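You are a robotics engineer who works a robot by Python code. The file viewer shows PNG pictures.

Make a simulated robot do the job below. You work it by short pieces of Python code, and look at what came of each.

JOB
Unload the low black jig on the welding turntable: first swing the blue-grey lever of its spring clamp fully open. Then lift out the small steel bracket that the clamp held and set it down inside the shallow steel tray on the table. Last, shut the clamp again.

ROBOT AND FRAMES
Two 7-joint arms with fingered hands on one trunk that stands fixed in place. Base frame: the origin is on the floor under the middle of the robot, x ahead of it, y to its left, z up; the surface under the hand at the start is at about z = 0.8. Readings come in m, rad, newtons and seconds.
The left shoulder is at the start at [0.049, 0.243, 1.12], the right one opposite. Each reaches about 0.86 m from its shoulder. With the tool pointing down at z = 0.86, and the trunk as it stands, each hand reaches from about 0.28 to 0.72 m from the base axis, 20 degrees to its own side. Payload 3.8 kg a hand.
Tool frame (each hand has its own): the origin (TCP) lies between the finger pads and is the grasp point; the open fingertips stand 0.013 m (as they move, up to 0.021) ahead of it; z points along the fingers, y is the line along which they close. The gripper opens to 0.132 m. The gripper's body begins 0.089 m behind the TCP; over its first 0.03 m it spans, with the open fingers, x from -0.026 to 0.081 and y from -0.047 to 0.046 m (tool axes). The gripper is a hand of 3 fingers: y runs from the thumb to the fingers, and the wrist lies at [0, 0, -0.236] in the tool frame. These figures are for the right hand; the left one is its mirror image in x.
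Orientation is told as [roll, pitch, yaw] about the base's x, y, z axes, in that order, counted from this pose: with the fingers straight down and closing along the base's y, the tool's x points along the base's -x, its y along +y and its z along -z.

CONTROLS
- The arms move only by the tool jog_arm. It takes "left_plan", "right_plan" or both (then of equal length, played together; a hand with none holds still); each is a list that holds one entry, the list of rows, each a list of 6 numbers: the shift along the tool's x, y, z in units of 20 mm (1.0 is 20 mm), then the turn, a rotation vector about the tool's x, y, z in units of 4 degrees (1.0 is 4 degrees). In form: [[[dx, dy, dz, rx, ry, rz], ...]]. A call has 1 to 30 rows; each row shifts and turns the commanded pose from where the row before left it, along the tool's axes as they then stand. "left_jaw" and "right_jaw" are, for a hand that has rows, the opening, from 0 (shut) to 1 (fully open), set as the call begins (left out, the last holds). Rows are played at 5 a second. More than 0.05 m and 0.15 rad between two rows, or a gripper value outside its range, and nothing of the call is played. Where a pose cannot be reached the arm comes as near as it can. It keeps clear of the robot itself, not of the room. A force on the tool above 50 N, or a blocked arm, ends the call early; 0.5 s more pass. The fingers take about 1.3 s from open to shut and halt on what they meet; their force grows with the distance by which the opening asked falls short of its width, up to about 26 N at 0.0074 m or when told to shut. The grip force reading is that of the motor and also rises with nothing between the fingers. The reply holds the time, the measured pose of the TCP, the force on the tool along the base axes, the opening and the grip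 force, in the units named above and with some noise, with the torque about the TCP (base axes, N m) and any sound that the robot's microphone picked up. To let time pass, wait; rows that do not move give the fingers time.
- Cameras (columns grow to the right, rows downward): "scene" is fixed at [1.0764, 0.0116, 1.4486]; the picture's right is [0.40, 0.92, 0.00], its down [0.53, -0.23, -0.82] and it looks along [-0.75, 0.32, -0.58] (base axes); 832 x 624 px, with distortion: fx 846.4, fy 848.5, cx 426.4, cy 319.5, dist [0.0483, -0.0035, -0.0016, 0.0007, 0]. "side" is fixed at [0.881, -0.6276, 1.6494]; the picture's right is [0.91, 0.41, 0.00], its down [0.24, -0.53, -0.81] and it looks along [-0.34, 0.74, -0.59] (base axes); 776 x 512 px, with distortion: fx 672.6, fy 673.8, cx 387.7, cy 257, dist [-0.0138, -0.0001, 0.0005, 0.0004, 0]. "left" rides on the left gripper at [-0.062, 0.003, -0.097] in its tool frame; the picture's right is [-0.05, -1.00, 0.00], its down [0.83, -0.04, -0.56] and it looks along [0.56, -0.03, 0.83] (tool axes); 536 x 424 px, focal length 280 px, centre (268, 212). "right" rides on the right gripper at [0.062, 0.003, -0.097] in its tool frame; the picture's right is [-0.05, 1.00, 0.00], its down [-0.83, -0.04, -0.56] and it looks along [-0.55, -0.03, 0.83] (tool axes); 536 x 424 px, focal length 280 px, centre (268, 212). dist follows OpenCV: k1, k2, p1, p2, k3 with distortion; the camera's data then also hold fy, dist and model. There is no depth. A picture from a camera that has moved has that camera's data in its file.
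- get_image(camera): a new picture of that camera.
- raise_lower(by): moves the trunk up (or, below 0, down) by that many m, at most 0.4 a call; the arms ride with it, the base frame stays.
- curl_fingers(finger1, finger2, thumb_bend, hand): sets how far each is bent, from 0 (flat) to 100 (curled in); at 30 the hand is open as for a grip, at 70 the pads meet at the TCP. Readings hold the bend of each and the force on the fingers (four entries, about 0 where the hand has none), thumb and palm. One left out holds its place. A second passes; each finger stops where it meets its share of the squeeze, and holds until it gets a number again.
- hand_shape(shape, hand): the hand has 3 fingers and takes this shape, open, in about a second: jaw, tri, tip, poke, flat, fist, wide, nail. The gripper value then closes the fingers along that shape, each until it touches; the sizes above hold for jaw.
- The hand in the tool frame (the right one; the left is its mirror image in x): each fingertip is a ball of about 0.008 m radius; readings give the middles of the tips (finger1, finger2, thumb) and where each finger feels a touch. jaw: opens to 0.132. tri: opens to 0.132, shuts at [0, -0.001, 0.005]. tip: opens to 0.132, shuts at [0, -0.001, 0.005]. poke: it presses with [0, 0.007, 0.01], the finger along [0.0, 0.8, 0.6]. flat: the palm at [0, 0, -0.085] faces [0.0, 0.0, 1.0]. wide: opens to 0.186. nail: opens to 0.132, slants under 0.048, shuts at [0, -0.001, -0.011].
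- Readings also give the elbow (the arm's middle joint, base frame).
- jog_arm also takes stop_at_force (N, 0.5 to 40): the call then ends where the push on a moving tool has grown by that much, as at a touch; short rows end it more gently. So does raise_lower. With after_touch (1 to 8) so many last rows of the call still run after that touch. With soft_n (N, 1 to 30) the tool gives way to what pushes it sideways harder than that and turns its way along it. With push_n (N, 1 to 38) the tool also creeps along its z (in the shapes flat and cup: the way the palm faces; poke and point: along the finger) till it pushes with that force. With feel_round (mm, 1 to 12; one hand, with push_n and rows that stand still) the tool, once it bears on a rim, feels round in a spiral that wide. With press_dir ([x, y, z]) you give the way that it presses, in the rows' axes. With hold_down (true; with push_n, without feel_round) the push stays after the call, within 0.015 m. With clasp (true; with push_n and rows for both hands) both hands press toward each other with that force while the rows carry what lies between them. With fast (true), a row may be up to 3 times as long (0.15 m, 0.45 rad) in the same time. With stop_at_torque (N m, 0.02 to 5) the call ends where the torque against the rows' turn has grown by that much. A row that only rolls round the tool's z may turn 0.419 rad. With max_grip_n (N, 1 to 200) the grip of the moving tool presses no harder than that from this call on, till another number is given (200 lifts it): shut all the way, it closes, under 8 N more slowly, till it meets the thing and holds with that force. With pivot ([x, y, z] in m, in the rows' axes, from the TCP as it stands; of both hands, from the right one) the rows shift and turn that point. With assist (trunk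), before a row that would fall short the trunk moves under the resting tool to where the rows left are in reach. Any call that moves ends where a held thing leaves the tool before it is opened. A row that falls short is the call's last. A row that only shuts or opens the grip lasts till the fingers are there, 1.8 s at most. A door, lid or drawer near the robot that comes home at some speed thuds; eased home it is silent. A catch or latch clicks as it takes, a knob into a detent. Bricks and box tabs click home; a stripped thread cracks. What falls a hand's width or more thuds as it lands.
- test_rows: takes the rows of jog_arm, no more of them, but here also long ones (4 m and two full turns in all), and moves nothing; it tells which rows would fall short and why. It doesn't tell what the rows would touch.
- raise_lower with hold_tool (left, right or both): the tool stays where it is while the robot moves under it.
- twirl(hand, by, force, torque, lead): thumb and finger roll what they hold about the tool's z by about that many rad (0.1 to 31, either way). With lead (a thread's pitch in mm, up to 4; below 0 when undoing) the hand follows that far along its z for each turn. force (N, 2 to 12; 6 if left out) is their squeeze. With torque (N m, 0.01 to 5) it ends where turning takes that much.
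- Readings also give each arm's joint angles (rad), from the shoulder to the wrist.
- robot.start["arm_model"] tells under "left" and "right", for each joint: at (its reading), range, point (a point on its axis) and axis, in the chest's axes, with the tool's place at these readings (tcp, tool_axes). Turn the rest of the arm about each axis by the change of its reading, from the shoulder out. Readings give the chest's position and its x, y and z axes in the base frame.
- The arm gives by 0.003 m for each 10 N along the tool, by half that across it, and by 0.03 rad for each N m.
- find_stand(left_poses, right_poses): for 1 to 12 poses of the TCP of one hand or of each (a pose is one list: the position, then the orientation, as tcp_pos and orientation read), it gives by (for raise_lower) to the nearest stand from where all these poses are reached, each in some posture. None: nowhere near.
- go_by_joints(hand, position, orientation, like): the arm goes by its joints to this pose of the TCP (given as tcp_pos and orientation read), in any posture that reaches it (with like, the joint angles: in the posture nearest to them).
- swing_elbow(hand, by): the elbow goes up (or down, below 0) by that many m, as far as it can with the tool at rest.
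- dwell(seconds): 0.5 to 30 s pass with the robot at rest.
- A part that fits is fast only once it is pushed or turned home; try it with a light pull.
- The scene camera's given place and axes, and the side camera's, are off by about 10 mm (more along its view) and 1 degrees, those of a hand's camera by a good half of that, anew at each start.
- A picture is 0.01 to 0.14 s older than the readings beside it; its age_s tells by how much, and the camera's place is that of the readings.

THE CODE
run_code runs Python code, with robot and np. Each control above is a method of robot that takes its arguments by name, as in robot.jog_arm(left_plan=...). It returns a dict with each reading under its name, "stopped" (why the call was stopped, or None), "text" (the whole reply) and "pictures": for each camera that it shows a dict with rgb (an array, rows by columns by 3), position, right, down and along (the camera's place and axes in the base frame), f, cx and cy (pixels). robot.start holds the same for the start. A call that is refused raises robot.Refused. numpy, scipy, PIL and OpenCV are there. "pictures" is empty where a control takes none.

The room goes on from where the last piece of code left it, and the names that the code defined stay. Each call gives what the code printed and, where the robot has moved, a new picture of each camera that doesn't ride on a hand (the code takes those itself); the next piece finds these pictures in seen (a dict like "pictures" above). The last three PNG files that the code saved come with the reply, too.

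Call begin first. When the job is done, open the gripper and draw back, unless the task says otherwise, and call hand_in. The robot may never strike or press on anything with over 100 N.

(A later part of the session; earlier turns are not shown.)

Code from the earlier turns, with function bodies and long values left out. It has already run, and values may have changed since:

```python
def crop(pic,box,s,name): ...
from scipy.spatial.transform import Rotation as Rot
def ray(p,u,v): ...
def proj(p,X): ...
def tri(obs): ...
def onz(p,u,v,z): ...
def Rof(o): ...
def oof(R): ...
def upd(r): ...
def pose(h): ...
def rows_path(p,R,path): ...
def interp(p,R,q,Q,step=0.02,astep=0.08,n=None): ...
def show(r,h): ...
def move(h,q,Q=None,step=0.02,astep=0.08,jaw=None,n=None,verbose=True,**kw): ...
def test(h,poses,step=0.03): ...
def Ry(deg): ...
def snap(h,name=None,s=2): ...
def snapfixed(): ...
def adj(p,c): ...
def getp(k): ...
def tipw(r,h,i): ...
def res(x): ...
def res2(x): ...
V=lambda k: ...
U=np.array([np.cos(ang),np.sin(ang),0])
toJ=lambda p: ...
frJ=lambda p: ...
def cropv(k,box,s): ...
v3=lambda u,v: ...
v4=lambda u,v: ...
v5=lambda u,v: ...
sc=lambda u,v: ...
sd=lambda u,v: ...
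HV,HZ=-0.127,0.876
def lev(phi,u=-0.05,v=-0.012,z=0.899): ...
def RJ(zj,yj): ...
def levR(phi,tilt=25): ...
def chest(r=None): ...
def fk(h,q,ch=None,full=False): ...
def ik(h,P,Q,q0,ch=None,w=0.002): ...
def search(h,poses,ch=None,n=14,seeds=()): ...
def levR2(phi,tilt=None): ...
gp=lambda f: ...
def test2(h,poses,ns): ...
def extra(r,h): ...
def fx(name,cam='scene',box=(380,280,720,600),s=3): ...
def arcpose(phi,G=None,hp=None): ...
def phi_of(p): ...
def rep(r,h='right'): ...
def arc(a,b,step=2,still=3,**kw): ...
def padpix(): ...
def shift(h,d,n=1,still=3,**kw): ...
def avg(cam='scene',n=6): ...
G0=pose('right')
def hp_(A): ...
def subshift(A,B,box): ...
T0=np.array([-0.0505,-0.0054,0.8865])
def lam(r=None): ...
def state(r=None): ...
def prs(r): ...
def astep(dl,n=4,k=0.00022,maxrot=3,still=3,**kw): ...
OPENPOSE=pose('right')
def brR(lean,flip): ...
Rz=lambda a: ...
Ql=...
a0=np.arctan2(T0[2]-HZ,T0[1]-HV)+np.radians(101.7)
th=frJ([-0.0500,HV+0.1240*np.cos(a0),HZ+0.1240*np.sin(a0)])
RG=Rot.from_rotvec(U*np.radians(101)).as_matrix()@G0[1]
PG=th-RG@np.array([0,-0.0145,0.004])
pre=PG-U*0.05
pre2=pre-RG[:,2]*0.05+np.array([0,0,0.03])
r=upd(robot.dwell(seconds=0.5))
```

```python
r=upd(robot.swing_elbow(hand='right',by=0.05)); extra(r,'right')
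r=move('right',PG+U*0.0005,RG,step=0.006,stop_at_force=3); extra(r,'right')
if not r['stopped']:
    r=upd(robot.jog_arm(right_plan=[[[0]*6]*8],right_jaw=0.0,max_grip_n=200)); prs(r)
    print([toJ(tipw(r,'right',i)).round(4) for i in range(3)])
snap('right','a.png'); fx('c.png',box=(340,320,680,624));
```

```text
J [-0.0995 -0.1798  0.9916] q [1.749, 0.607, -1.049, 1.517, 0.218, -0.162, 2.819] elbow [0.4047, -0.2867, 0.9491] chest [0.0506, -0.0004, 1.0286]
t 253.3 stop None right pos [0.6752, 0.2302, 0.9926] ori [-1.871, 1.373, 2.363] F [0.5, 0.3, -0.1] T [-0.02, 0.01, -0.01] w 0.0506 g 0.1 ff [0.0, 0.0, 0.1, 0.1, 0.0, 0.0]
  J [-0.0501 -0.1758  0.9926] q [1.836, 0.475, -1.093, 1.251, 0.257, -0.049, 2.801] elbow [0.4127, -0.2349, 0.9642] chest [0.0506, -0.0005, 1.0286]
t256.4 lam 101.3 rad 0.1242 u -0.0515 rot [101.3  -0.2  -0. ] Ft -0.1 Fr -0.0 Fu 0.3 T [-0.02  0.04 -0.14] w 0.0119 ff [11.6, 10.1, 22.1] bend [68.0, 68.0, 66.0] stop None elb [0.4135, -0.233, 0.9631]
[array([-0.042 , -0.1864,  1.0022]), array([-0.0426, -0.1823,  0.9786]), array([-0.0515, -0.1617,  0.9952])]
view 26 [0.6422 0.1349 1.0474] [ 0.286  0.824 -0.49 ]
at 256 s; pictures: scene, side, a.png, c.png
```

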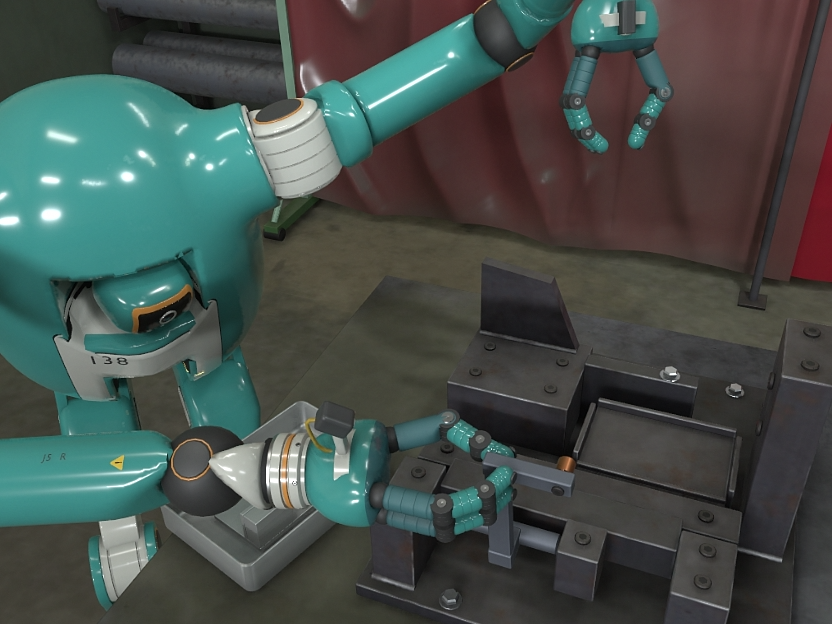

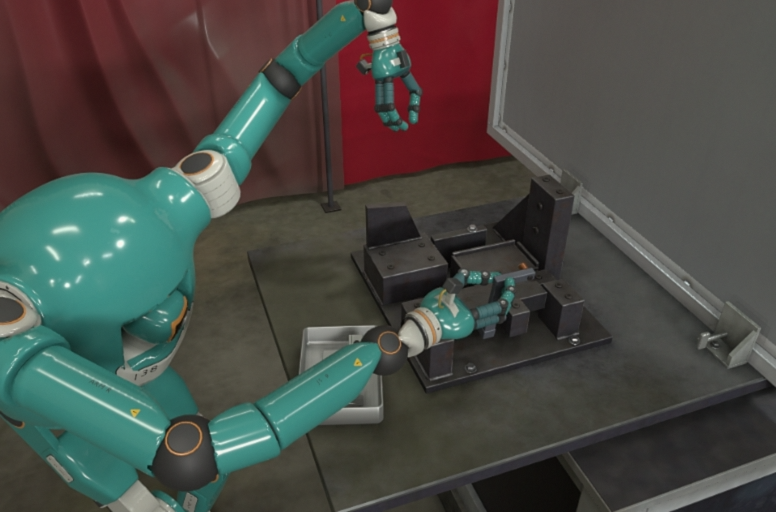

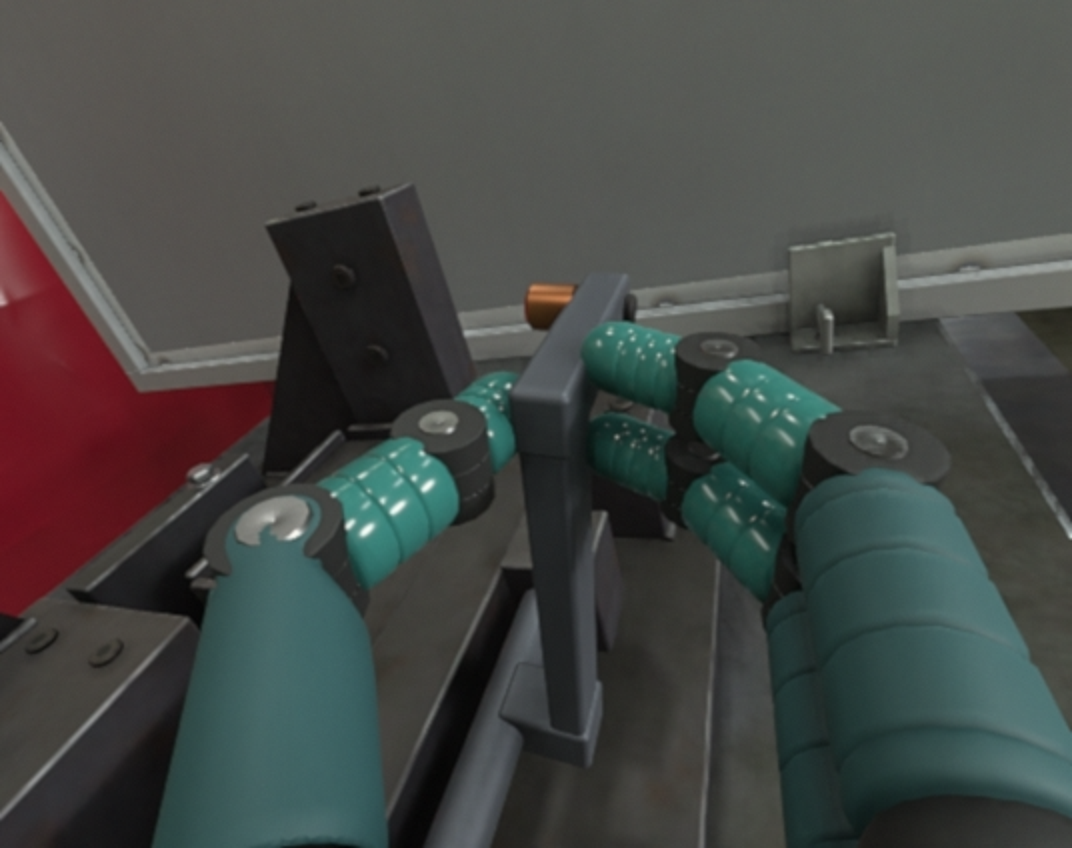

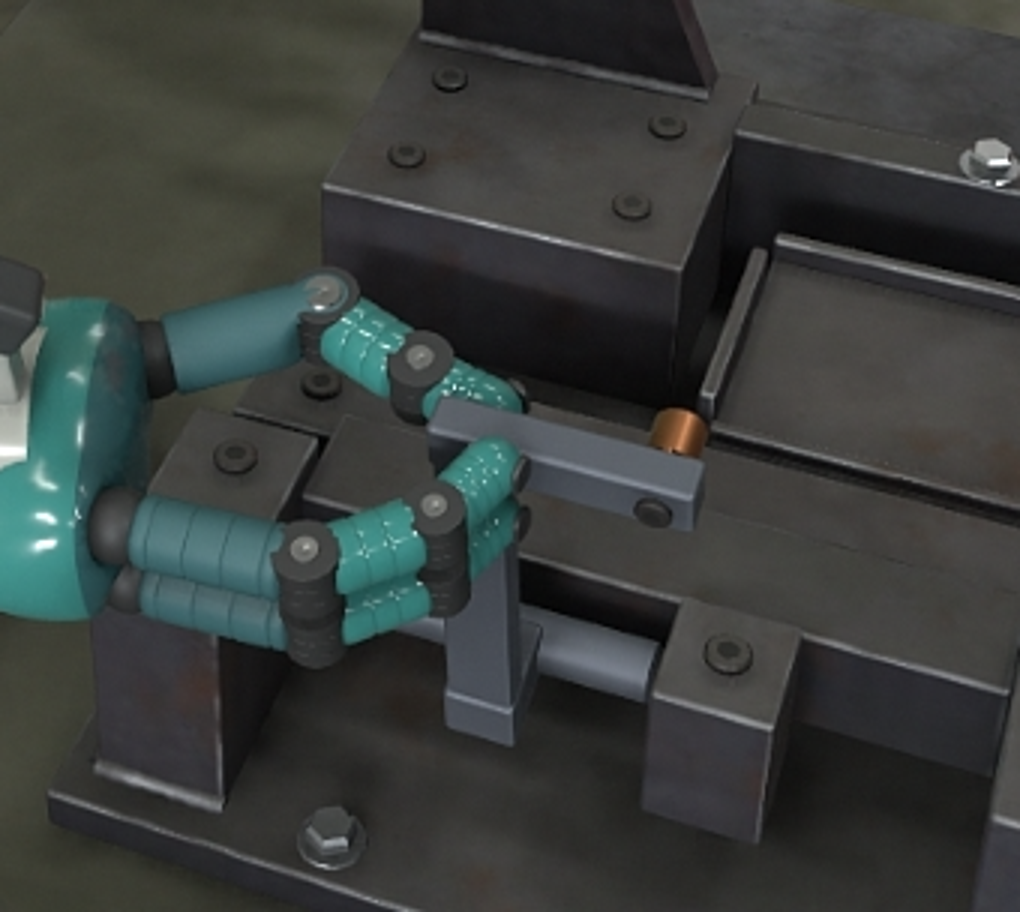

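```python
for i in range(20):
    r=astep(-4,maxrot=1.5,k=0.00015,n=5)
    s=state()
    if r['stopped'] or abs(s['Ft'])>12 or s['l']<46 or abs(s['Fr'])>10: break
print(r['right_joint angles'])
snap('right','a.png'); fx('c.png');
```

```text
t258.1 lam 99.1 rad 0.1239 u -0.0504 rot [97.4 -0.  -0.2] Ft 2.8 Fr -0.2 Fu -0.3 T [ 0.08  0.01 -0.18] w 0.0119 ff [14.8, 10.2, 22.2] bend [68.0, 68.0, 66.0] stop None elb [0.4172, -0.2352, 0.9711]
t259.8 lam 94.9 rad 0.1250 u -0.0497 rot [94.4 -0.2 -0.3] Ft 2.7 Fr -0.5 Fu 0.0 T [-0.    0.03 -0.13] w 0.0118 ff [14.0, 10.4, 21.7] bend [68.0, 68.0, 66.0] stop None elb [0.4151, -0.2295, 0.9713]
t261.5 lam 91.0 rad 0.1244 u -0.0509 rot [90.9  0.  -0.1] Ft 2.9 Fr -0.6 Fu 0.4 T [ 0.01  0.03 -0.21] w 0.0118 ff [13.5, 11.6, 22.1] bend [68.0, 68.0, 66.0] stop None elb [0.4145, -0.2293, 0.9744]
t263.2 lam 86.8 rad 0.1241 u -0.0496 rot [86.8 -0.2 -0.1] Ft 3.3 Fr -0.6 Fu 0.4 T [ 0.08 -0.01 -0.18] w 0.0118 ff [13.7, 11.1, 22.0] bend [68.0, 68.0, 66.0] stop None elb [0.4154, -0.2269, 0.9844]
t264.9 lam 83.2 rad 0.1241 u -0.0493 rot [82.8 -0.  -0.2] Ft 2.6 Fr -1.2 Fu 1.1 T [-0.01  0.01 -0.21] w 0.0112 ff [13.9, 11.0, 22.5] bend [68.0, 68.0, 67.0] stop None elb [0.4177, -0.2227, 0.9939]
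t266.6 lam 79.6 rad 0.1227 u -0.0503 rot [78.8 -0.3 -0.2] Ft 2.6 Fr 0.4 Fu 1.3 T [ 0.03 -0.04 -0.19] w 0.0112 ff [14.1, 11.0, 22.4] bend [68.0, 68.0, 67.0] stop None elb [0.4188, -0.2203, 1.0039]
t268.3 lam 75.9 rad 0.1236 u -0.0507 rot [75.7 -0.7 -0.1] Ft 2.8 Fr -1.2 Fu 1.2 T [-0.01 -0.01 -0.21] w 0.0112 ff [13.4, 11.6, 22.4] bend [68.0, 68.0, 67.0] stop None elb [0.4212, -0.2175, 1.008]
t270.0 lam 71.2 rad 0.1239 u -0.0515 rot [71.6 -0.3  0.1] Ft 2.7 Fr -2.6 Fu 1.5 T [-0.04 -0.01 -0.2 ] w 0.0111 ff [13.4, 11.3, 23.0] bend [68.0, 68.0, 67.0] stop None elb [0.4223, -0.2123, 1.0132]
t271.7 lam 67.4 rad 0.1239 u -0.0512 rot [67.4 -0.4  0.1] Ft 2.7 Fr -1.6 Fu 0.1 T [ 0.01 -0.04 -0.18] w 0.0112 ff [14.1, 11.2, 23.1] bend [68.0, 68.0, 67.0] stop None elb [0.418, -0.2046, 1.0253]
t273.4 lam 63.5 rad 0.1222 u -0.0500 rot [63.3 -0.3 -0.2] Ft 2.1 Fr -1.8 Fu 1.0 T [ 0.02 -0.06 -0.24] w 0.0112 ff [14.6, 11.2, 23.7] bend [68.0, 68.0, 67.0] stop None elb [0.4192, -0.2022, 1.0376]
t275.1 lam 59.5 rad 0.1239 u -0.0501 rot [59.6 -0.6 -0.2] Ft 2.1 Fr -2.7 Fu 0.0 T [ 0.02 -0.08 -0.2 ] w 0.0112 ff [14.6, 11.3, 24.2] bend [68.0, 68.0, 66.0] stop None elb [0.4171, -0.1952, 1.0416]
t276.8 lam 55.4 rad 0.1242 u -0.0513 rot [55.7 -0.3  0.2] Ft 2.2 Fr -1.4 Fu -0.0 T [ 0.02 -0.11 -0.25] w 0.0111 ff [14.4, 11.7, 24.0] bend [68.0, 68.0, 66.0] stop None elb [0.4173, -0.1907, 1.0497]
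t278.5 lam 51.0 rad 0.1228 u -0.0513 rot [51.3 -0.5  0.1] Ft 1.8 Fr -1.6 Fu 0.4 T [ 0.01 -0.08 -0.18] w 0.0111 ff [14.0, 12.0, 24.5] bend [68.0, 68.0, 66.0] stop None elb [0.4191, -0.1819, 1.0597]
t280.2 lam 46.9 rad 0.1237 u -0.0503 rot [47.  -0.4  0.1] Ft 2.1 Fr -1.1 Fu 1.0 T [ 0.04 -0.11 -0.18] w 0.0111 ff [14.3, 11.4, 24.4] bend [68.0, 68.0, 66.0] stop None elb [0.4161, -0.1752, 1.0641]
t281.9 lam 42.0 rad 0.1228 u -0.0510 rot [42.9 -0.6  0.5] Ft -0.7 Fr -2.2 Fu -0.6 T [ 0.   -0.11 -0.18] w 0.0111 ff [13.2, 11.4, 25.5] bend [68.0, 68.0, 66.0] stop None elb [0.4119, -0.1699, 1.0681]
[2.225, 0.372, -1.501, 1.407, 0.298, -0.496, 2.281]
view 27 [0.5074 0.2669 1.0413] [ 0.713  0.405 -0.573]
at 282 s; pictures: scene, side, a.png, c.png
```

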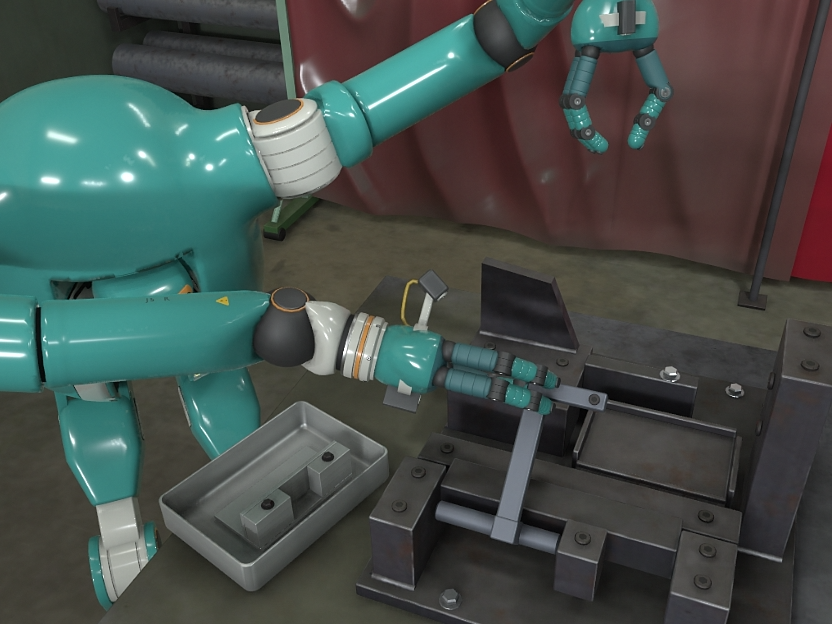

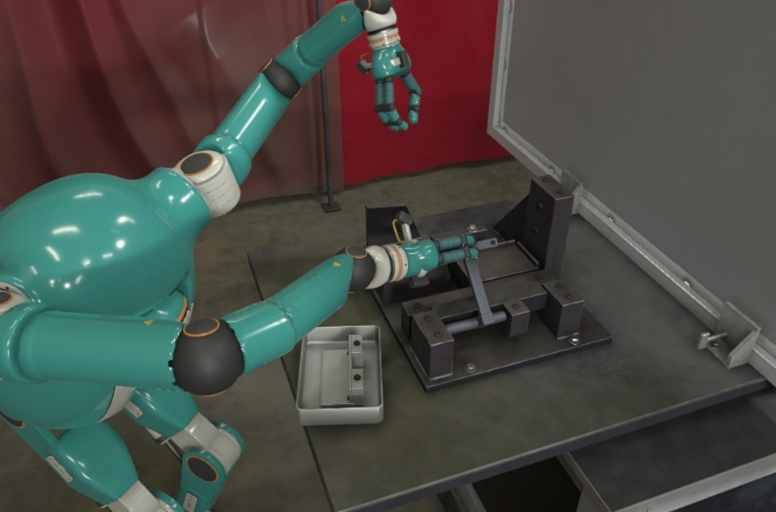

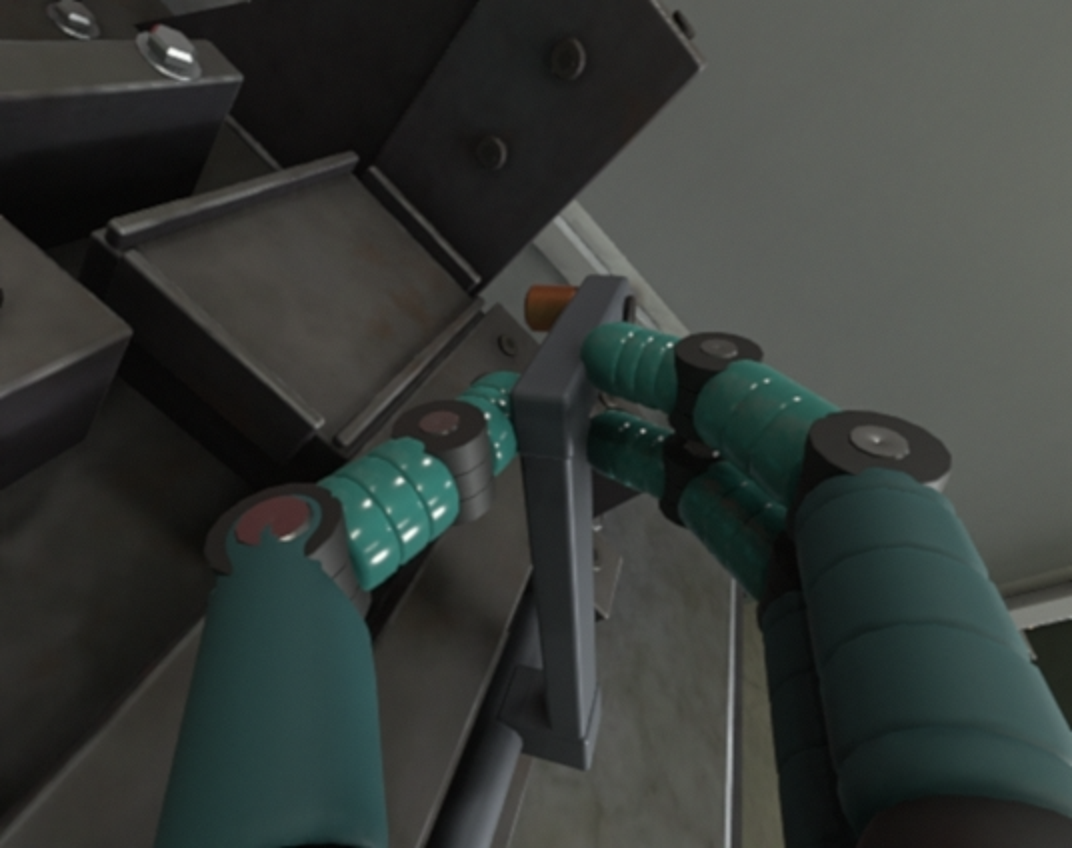

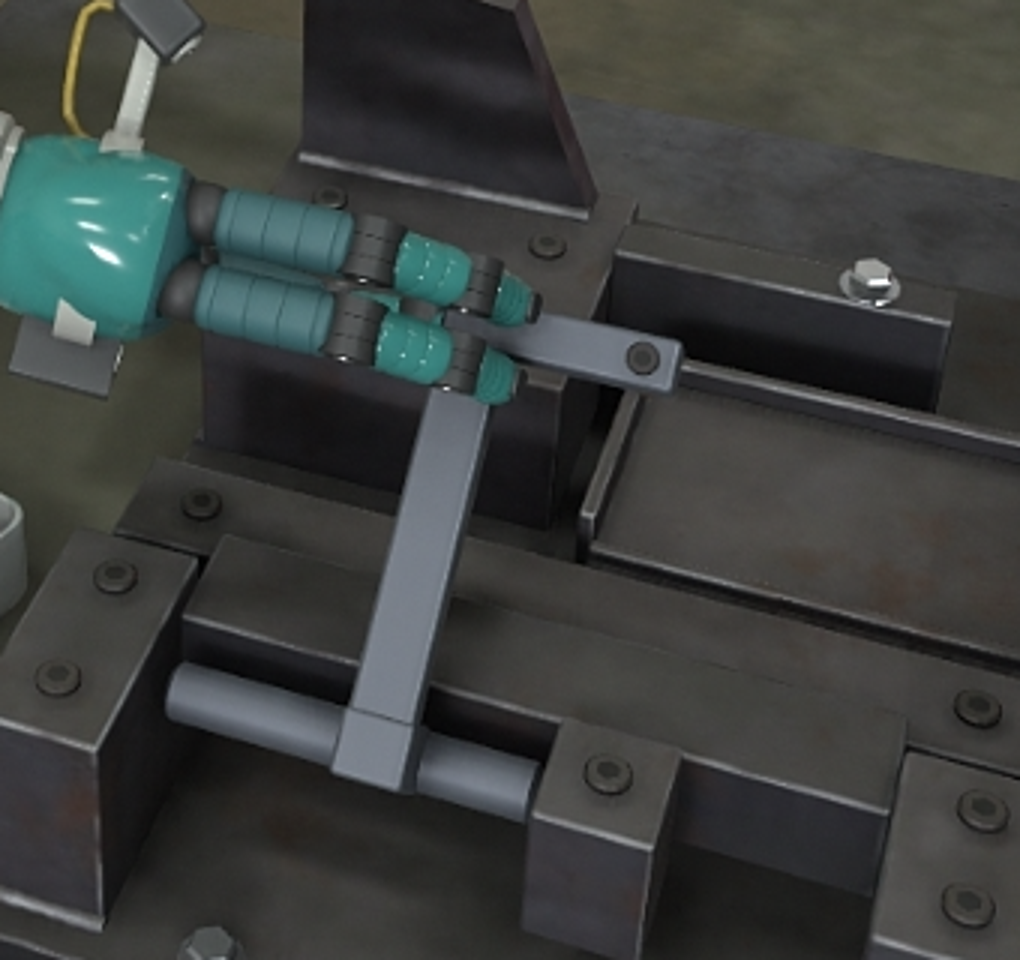

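```python
dl=2.0
for i in range(30):
    l0=state()['l']
    r=astep(-dl,maxrot=2.0,k=0.00018,n=4)
    s=state(); moved=l0-s['l']
    dl=float(np.clip(dl*2.2/max(moved,0.5),0.4,min(2.0,dl*1.3)))
    if s['l']<28: dl=min(dl,1.0)
    if s['l']<20: dl=min(dl,0.6)
    if r['stopped'] or s['l']<5 or abs(s['Fr'])>14 or np.linalg.norm(s['F'])>47: break
print(r['right_joint angles'],padpix())
snap('right','a.png'); fx('c.png');
```

```text
t283.4 lam 40.9 rad 0.1230 u -0.0502 rot [40.2 -0.4  0.4] Ft -1.9 Fr -1.8 Fu 0.8 T [ 0.04 -0.13 -0.17] w 0.0111 ff [13.2, 10.8, 26.1] bend [68.0, 68.0, 66.0] stop None elb [0.4146, -0.1634, 1.0748]
t284.9 lam 38.4 rad 0.1217 u -0.0508 rot [38.5 -0.3  0.2] Ft -2.6 Fr -0.6 Fu -0.8 T [ 0.02 -0.11 -0.15] w 0.0112 ff [12.7, 11.3, 26.7] bend [68.0, 68.0, 66.0] stop None elb [0.4087, -0.1615, 1.0735]
t286.4 lam 35.8 rad 0.1224 u -0.0509 rot [37.  -0.4  0.4] Ft -3.1 Fr 0.5 Fu 1.3 T [ 0.01 -0.12 -0.12] w 0.0111 ff [11.7, 11.5, 26.3] bend [68.0, 68.0, 66.0] stop None elb [0.4091, -0.1578, 1.0764]
t287.9 lam 33.9 rad 0.1215 u -0.0512 rot [34.7 -0.2  0.5] Ft -4.5 Fr 0.7 Fu 0.2 T [-0.02 -0.12 -0.14] w 0.0112 ff [11.6, 10.5, 26.9] bend [68.0, 68.0, 66.0] stop None elb [0.4095, -0.1503, 1.0832]
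t289.4 lam 31.7 rad 0.1225 u -0.0499 rot [32.5 -0.1  0.6] Ft -6.2 Fr 0.7 Fu 1.3 T [ 0.01 -0.13 -0.09] w 0.0112 ff [11.5, 9.6, 27.3] bend [69.0, 68.0, 66.0] stop None elb [0.4062, -0.1481, 1.0843]
t290.9 lam 29.3 rad 0.1225 u -0.0499 rot [30.2 -0.2  0.5] Ft -7.5 Fr 0.9 Fu 2.6 T [ 0.05 -0.12 -0.11] w 0.0112 ff [11.1, 9.0, 27.7] bend [69.0, 68.0, 66.0] stop None elb [0.4055, -0.142, 1.089]
t292.4 lam 28.0 rad 0.1212 u -0.0489 rot [28.  -0.1  0.6] Ft -9.4 Fr 0.5 Fu 0.2 T [ 0.   -0.14 -0.04] w 0.0113 ff [10.7, 8.4, 28.1] bend [69.0, 69.0, 66.0] stop None elb [0.4055, -0.1375, 1.09]
t293.9 lam 24.2 rad 0.1216 u -0.0494 rot [26.1  0.1  0.7] Ft -11.2 Fr 0.7 Fu -0.0 T [-0.01 -0.13 -0.09] w 0.0113 ff [9.7, 7.6, 28.7] bend [69.0, 69.0, 66.0] stop None elb [0.4067, -0.1343, 1.0933]
t295.4 lam 21.4 rad 0.1229 u -0.0493 rot [23.7  0.3  0.7] Ft -15.6 Fr -0.2 Fu -0.5 T [-0.01 -0.12 -0.03] w 0.0112 ff [8.3, 7.3, 31.1] bend [70.0, 69.0, 66.0] stop None elb [0.3977, -0.1295, 1.0944]
t297.3 lam 14.2 rad 0.1218 u -0.0508 rot [21.5  1.   0.9] Ft -22.4 Fr 1.2 Fu -0.0 T [-0.06 -0.09 -0.02] w 0.0102 ff [4.5, 5.3, 35.2] bend [74.0, 73.0, 64.0] stop None elb [0.3982, -0.1247, 1.0969]
t298.8 lam 10.5 rad 0.1239 u -0.0508 rot [19.6  1.1  1. ] Ft -31.7 Fr 1.4 Fu 1.0 T [-0.05 -0.13 -0.01] w 0.0106 ff [3.1, 5.5, 37.6] bend [75.0, 73.0, 64.0] stop None elb [0.3954, -0.1183, 1.0988]
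t300.3 lam 10.3 rad 0.1224 u -0.0511 rot [17.9  0.9  1. ] Ft -31.9 Fr 0.8 Fu 1.4 T [-0.03 -0.17 -0.11] w 0.0105 ff [3.1, 3.7, 38.6] bend [75.0, 74.0, 64.0] stop None elb [0.3922, -0.1163, 1.1013]
t301.8 lam 8.9 rad 0.1215 u -0.0512 rot [16.   1.3  1. ] Ft -34.6 Fr 2.2 Fu 1.1 T [-0.02 -0.18 -0.05] w 0.0106 ff [2.4, 3.5, 39.8] bend [76.0, 74.0, 63.0] stop None elb [0.3903, -0.1132, 1.1022]
t303.3 lam 6.4 rad 0.1216 u -0.0502 rot [14.2  1.5  1. ] Ft -37.5 Fr 1.5 Fu -0.7 T [-0.02 -0.26 -0.04] w 0.0109 ff [1.9, 2.6, 41.3] bend [76.0, 75.0, 63.0] stop None elb [0.3877, -0.1085, 1.1038]
t304.8 lam 4.7 rad 0.1223 u -0.0513 rot [12.1  1.4  0.8] Ft -39.8 Fr 1.9 Fu 0.9 T [-0.01 -0.37 -0.11] w 0.0106 ff [1.3, 1.8, 42.3] bend [76.0, 75.0, 63.0] stop None elb [0.3849, -0.1044, 1.109]
[2.421, 0.194, -1.773, 1.375, 0.367, -0.66, 2.073] (0.5, -6.0, 0.89)
view 28 [0.4578 0.3178 0.97  ] [ 0.887  0.218 -0.408]
at 305 s; pictures: scene, side, a.png, c.png
```

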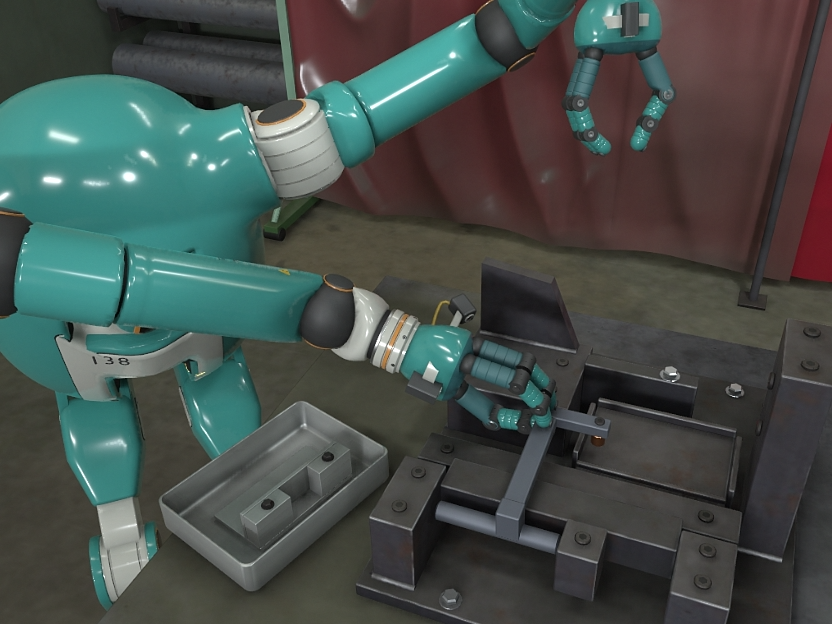

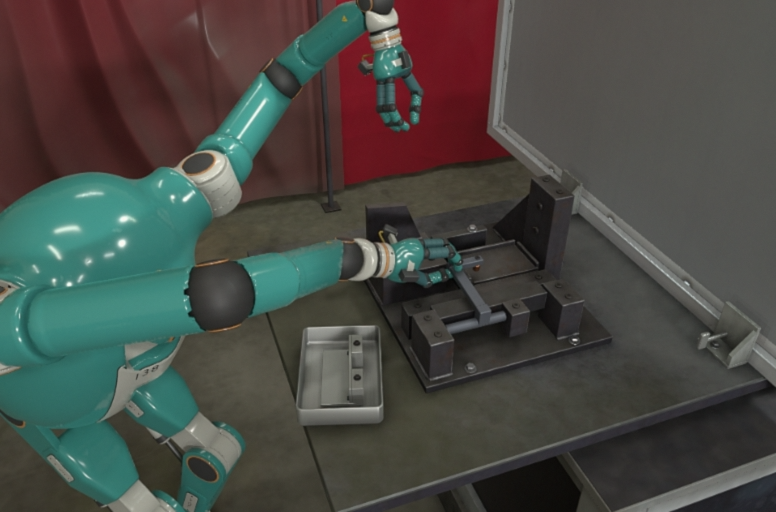

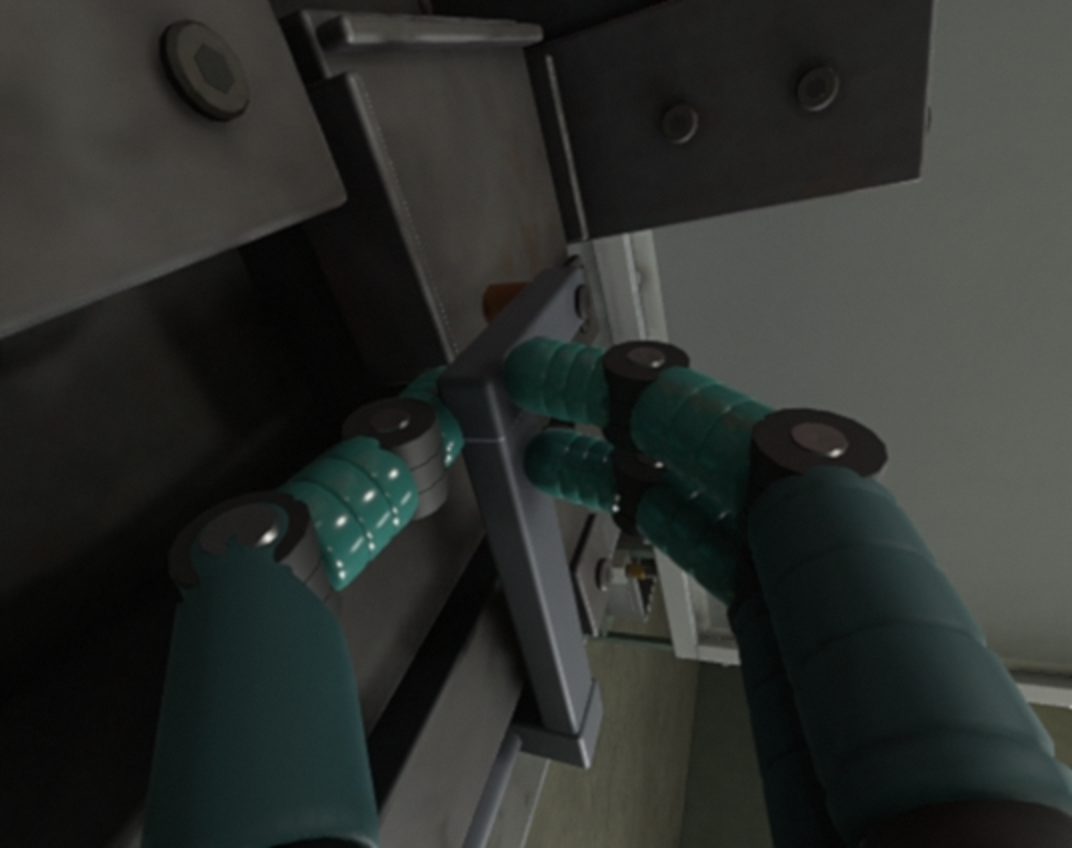

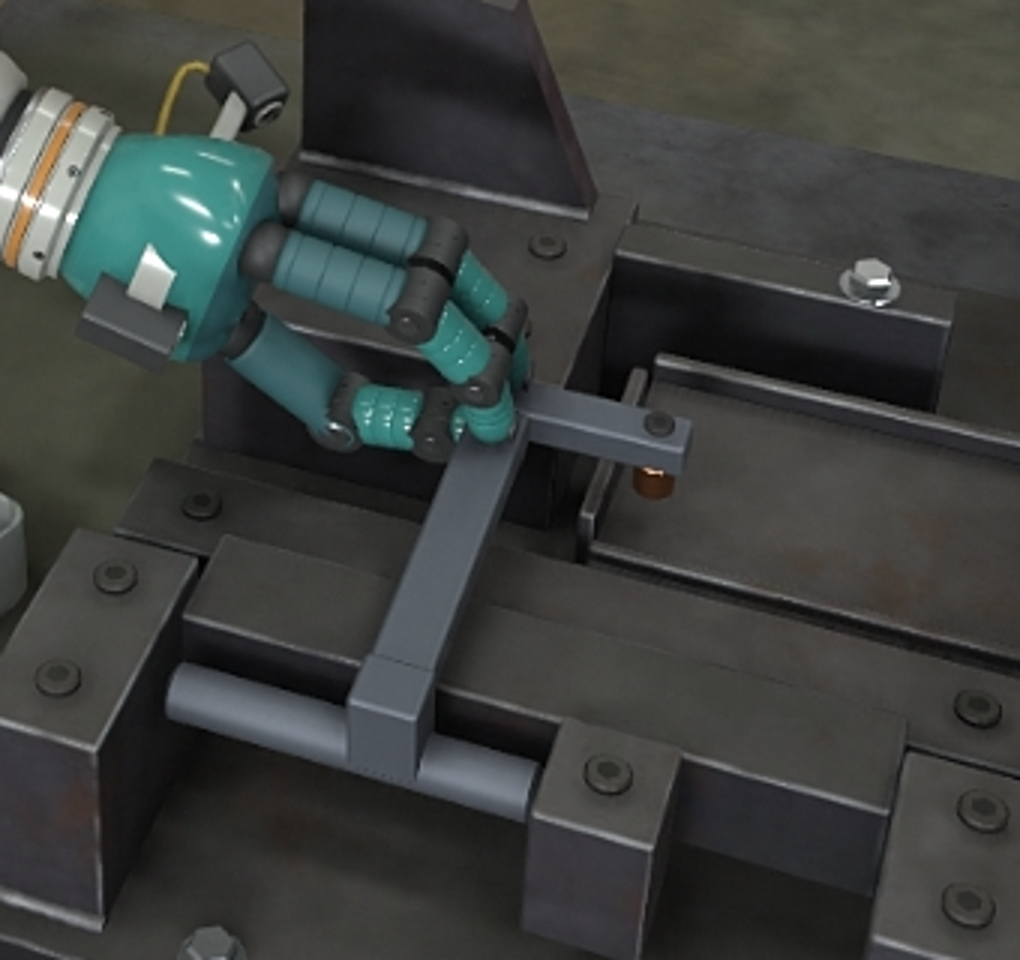

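```python
for i in range(30):
    s=state()
    if s['Ft']>-2: break
    dl=0.6 if s['Ft']<-37 else float(np.clip(-s['Ft']*0.12,0.4,2.0))
    r=astep(-dl,maxrot=2.0,k=0.00018,n=4); print('    ',padpix())
    s=state()
    if r['stopped'] or s['l']<-5 or abs(s['Fr'])>14: break
print(r['right_joint angles'],padpix(),toJ(pose('right')[0]))
snap('right','a.png'); fx('c.png');
```

```text
t306.4 lam 2.5 rad 0.1218 u -0.0519 rot [10.3  1.4  0.9] Ft -42.2 Fr 3.3 Fu 0.9 T [ 0.02 -0.43 -0.09] w 0.011 ff [0.7, 1.6, 43.8] bend [77.0, 76.0, 62.0] stop None elb [0.3839, -0.099, 1.1131]
     (0.5, -3.5, 0.91)
t307.8 lam 3.0 rad 0.1223 u -0.0534 rot [8.2 1.2 1.1] Ft -47.3 Fr 0.1 Fu 4.8 T [ 0.03 -0.62 -0.08] w 0.0115 ff [0.0, 0.2, 46.9] bend [77.0, 77.0, 62.0] stop None elb [0.383, -0.0964, 1.1115]
     (0.5, -3.75, 0.91)
t309.3 lam 3.3 rad 0.1220 u -0.0540 rot [6.3 1.6 1.1] Ft -46.8 Fr -1.8 Fu 1.7 T [ 0.06 -0.51 -0.09] w 0.0115 ff [0.2, 0.1, 46.6] bend [77.0, 77.0, 62.0] stop None elb [0.3781, -0.0909, 1.1175]
     (0.5, -3.75, 0.91)
t310.8 lam 3.3 rad 0.1217 u -0.0539 rot [4.5 1.4 0.8] Ft -44.2 Fr -1.2 Fu 0.8 T [ 0.11 -0.47 -0.13] w 0.0115 ff [0.5, 0.1, 44.8] bend [77.0, 77.0, 62.0] stop None elb [0.3746, -0.0902, 1.1215]
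     (0.5, -3.75, 0.91)
t312.9 lam 1.6 rad 0.1227 u -0.0518 rot [3.  1.6 1. ] Ft -46.6 Fr -1.0 Fu -0.2 T [ 0.14 -0.49 -0.08] w 0.0116 ff [0.4, 0.0, 46.5] bend [77.0, 77.0, 62.0] stop None elb [0.3748, -0.0875, 1.1216]
     (0.25, -2.25, 0.93)
t314.3 lam 1.9 rad 0.1223 u -0.0523 rot [1.8 1.7 0.7] Ft -43.1 Fr -0.5 Fu 1.1 T [ 0.18 -0.45 -0.08] w 0.0115 ff [0.9, 0.0, 43.5] bend [77.0, 77.0, 62.0] stop None elb [0.3717, -0.0824, 1.1227]
     (0.25, -2.25, 0.92)
t315.8 lam 1.6 rad 0.1197 u -0.0531 rot [1.3 1.7 0.7] Ft -43.0 Fr 0.0 Fu -0.7 T [ 0.21 -0.43 -0.1 ] w 0.0115 ff [0.9, 0.0, 43.5] bend [77.0, 77.0, 62.0] stop None elb [0.3701, -0.0837, 1.1254]
     (0.0, -1.75, 0.92)
t317.3 lam 0.8 rad 0.1220 u -0.0528 rot [0.7 1.7 0.8] Ft -42.8 Fr -0.6 Fu -1.3 T [ 0.18 -0.46 -0.04] w 0.0116 ff [0.8, 0.1, 43.4] bend [77.0, 77.0, 62.0] stop None elb [0.3686, -0.0833, 1.1224]
  >> heard: click
     (0.0, -0.75, 0.93)
t318.8 lam 0.4 rad 0.1209 u -0.0519 rot [0.3 1.7 0.9] Ft -43.1 Fr 0.0 Fu -1.2 T [ 0.16 -0.39 -0.08] w 0.0116 ff [0.8, 0.0, 43.1] bend [77.0, 77.0, 62.0] stop None elb [0.3686, -0.0833, 1.1224]
     (0.0, 0.0, 0.94)
t320.3 lam -0.1 rad 0.1213 u -0.0525 rot [-0.2  1.5  0.6] Ft -42.6 Fr 1.2 Fu 0.5 T [ 0.21 -0.44 -0.09] w 0.0115 ff [0.7, 0.0, 43.0] bend [77.0, 77.0, 62.0] stop None elb [0.3692, -0.0779, 1.1181]
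     (0.0, 0.75, 0.94)
t321.8 lam -0.7 rad 0.1208 u -0.0526 rot [-0.6  1.5  0.8] Ft -43.1 Fr 1.4 Fu -1.5 T [ 0.23 -0.41 -0.08] w 0.0116 ff [0.7, 0.0, 43.0] bend [77.0, 77.0, 62.0] stop None elb [0.3706, -0.0773, 1.12]
     (0.0, 1.5, 0.93)
t323.3 lam -1.0 rad 0.1202 u -0.0536 rot [-1.2  1.4  0.8] Ft -44.0 Fr 1.4 Fu 0.5 T [ 0.22 -0.46 -0.09] w 0.0115 ff [0.6, 0.0, 43.6] bend [77.0, 77.0, 62.0] stop None elb [0.3706, -0.0773, 1.12]
     (-0.25, 2.0, 0.93)
t324.8 lam -1.2 rad 0.1202 u -0.0537 rot [-1.7  1.4  0.7] Ft -42.0 Fr 1.0 Fu 1.2 T [ 0.21 -0.4  -0.06] w 0.0115 ff [0.9, 0.0, 42.1] bend [77.0, 77.0, 62.0] stop None elb [0.3685, -0.0765, 1.1211]
     (-0.25, 2.25, 0.92)
t326.3 lam -2.0 rad 0.1203 u -0.0521 rot [-2.2  1.7  0.7] Ft -40.5 Fr 0.6 Fu -1.0 T [ 0.17 -0.38 -0.05] w 0.0115 ff [1.2, 0.0, 40.8] bend [77.0, 77.0, 62.0] stop None elb [0.365, -0.0702, 1.121]
     (-0.25, 2.25, 0.92)
t327.8 lam -2.1 rad 0.1203 u -0.0521 rot [-2.7  1.5  0.4] Ft -38.0 Fr 1.5 Fu -0.6 T [ 0.22 -0.35 -0.08] w 0.0119 ff [1.7, 0.1, 39.4] bend [77.0, 77.0, 62.0] stop None elb [0.3677, -0.074, 1.1152]
     (-0.25, 2.25, 0.92)
t329.3 lam -1.4 rad 0.1202 u -0.0514 rot [-2.8  1.4  0.3] Ft -36.8 Fr 0.3 Fu -0.7 T [ 0.16 -0.32  0.  ] w 0.0119 ff [2.0, 0.2, 38.6] bend [77.0, 77.0, 62.0] stop None elb [0.3662, -0.0746, 1.1189]
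     (-0.25, 2.25, 0.92)
t331.4 lam -1.9 rad 0.1201 u -0.0523 rot [-3.8  1.3  0.2] Ft -32.3 Fr 0.7 Fu -2.2 T [ 0.19 -0.22  0.  ] w 0.0111 ff [4.3, 1.3, 37.4] bend [76.0, 77.0, 63.0] stop None elb [0.365, -0.0733, 1.1192]
     (-0.25, 2.25, 0.92)
t332.8 lam -1.2 rad 0.1193 u -0.0515 rot [-4.4  1.3  0.2] Ft -27.3 Fr 1.6 Fu -0.7 T [ 0.21 -0.26 -0.02] w 0.0109 ff [6.5, 2.1, 35.5] bend [75.0, 76.0, 63.0] stop None elb [0.365, -0.0733, 1.1192]
     (-0.25, 2.25, 0.92)
t334.3 lam -1.8 rad 0.1219 u -0.0513 rot [-5.1  1.   0.2] Ft -21.7 Fr 1.8 Fu -0.6 T [ 0.25 -0.23  0.02] w 0.0107 ff [9.1, 3.7, 34.2] bend [75.0, 76.0, 64.0] stop None elb [0.3624, -0.073, 1.115]
     (-0.25, 2.25, 0.92)
t335.8 lam -1.5 rad 0.1191 u -0.0520 rot [-5.6  0.6  0. ] Ft -17.3 Fr 2.1 Fu -2.5 T [ 0.2  -0.18  0.03] w 0.0107 ff [10.2, 5.5, 32.6] bend [74.0, 75.0, 64.0] stop None elb [0.367, -0.0704, 1.1146]
     (-0.25, 2.25, 0.92)
t337.3 lam -1.7 rad 0.1203 u -0.0514 rot [-6.3  0.5  0.2] Ft -14.0 Fr 2.1 Fu -2.2 T [ 0.23 -0.18  0.03] w 0.0107 ff [11.5, 6.7, 31.4] bend [74.0, 75.0, 64.0] stop None elb [0.3662, -0.0687, 1.1133]
     (-0.25, 2.25, 0.92)
t338.8 lam -1.1 rad 0.1196 u -0.0515 rot [-6.8  0.2  0.3] Ft -9.3 Fr 2.1 Fu -2.3 T [ 0.23 -0.15  0.03] w 0.0107 ff [13.8, 7.5, 30.2] bend [73.0, 75.0, 65.0] stop None elb [0.3658, -0.0665, 1.1106]
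     (-0.25, 2.25, 0.92)
t340.3 lam -1.5 rad 0.1208 u -0.0520 rot [-6.9  0.1  0.2] Ft -4.7 Fr 3.0 Fu -4.5 T [ 0.27 -0.2   0.05] w 0.0111 ff [15.6, 9.2, 28.7] bend [73.0, 75.0, 65.0] stop None elb [0.3651, -0.0705, 1.1111]
     (-0.25, 2.25, 0.92)
t341.8 lam -1.1 rad 0.1213 u -0.0509 rot [-6.  -0.1  0.1] Ft -5.8 Fr 1.4 Fu -1.8 T [ 0.16 -0.19  0.04] w 0.011 ff [15.1, 9.7, 29.4] bend [73.0, 74.0, 65.0] stop None elb [0.3618, -0.0664, 1.1131]
     (-0.25, 2.25, 0.92)
t343.3 lam -1.1 rad 0.1214 u -0.0509 rot [-5.3 -0.1 -0.2] Ft -2.8 Fr 3.0 Fu -2.2 T [ 0.06 -0.18  0.06] w 0.0113 ff [14.1, 11.4, 28.0] bend [73.0, 74.0, 65.0] stop None elb [0.3637, -0.0676, 1.1108]
     (-0.25, 2.25, 0.92)
t344.8 lam -1.5 rad 0.1212 u -0.0510 rot [-4.8 -0.3 -0.1] Ft -1.8 Fr 4.2 Fu 0.2 T [ 0.07 -0.18  0.02] w 0.0113 ff [13.9, 11.9, 26.7] bend [73.0, 74.0, 65.0] stop None elb [0.3661, -0.0701, 1.109]
     (-0.25, 2.25, 0.92)
[2.531, 0.098, -1.874, 1.358, 0.417, -0.787, 1.923] (-0.25, 2.25, 0.92) [-0.0513 -0.004   0.9048]
view 29 [0.4421 0.3321 0.9319] [ 0.963  0.142 -0.228]
at 345 s; pictures: scene, side, a.png, c.png
```

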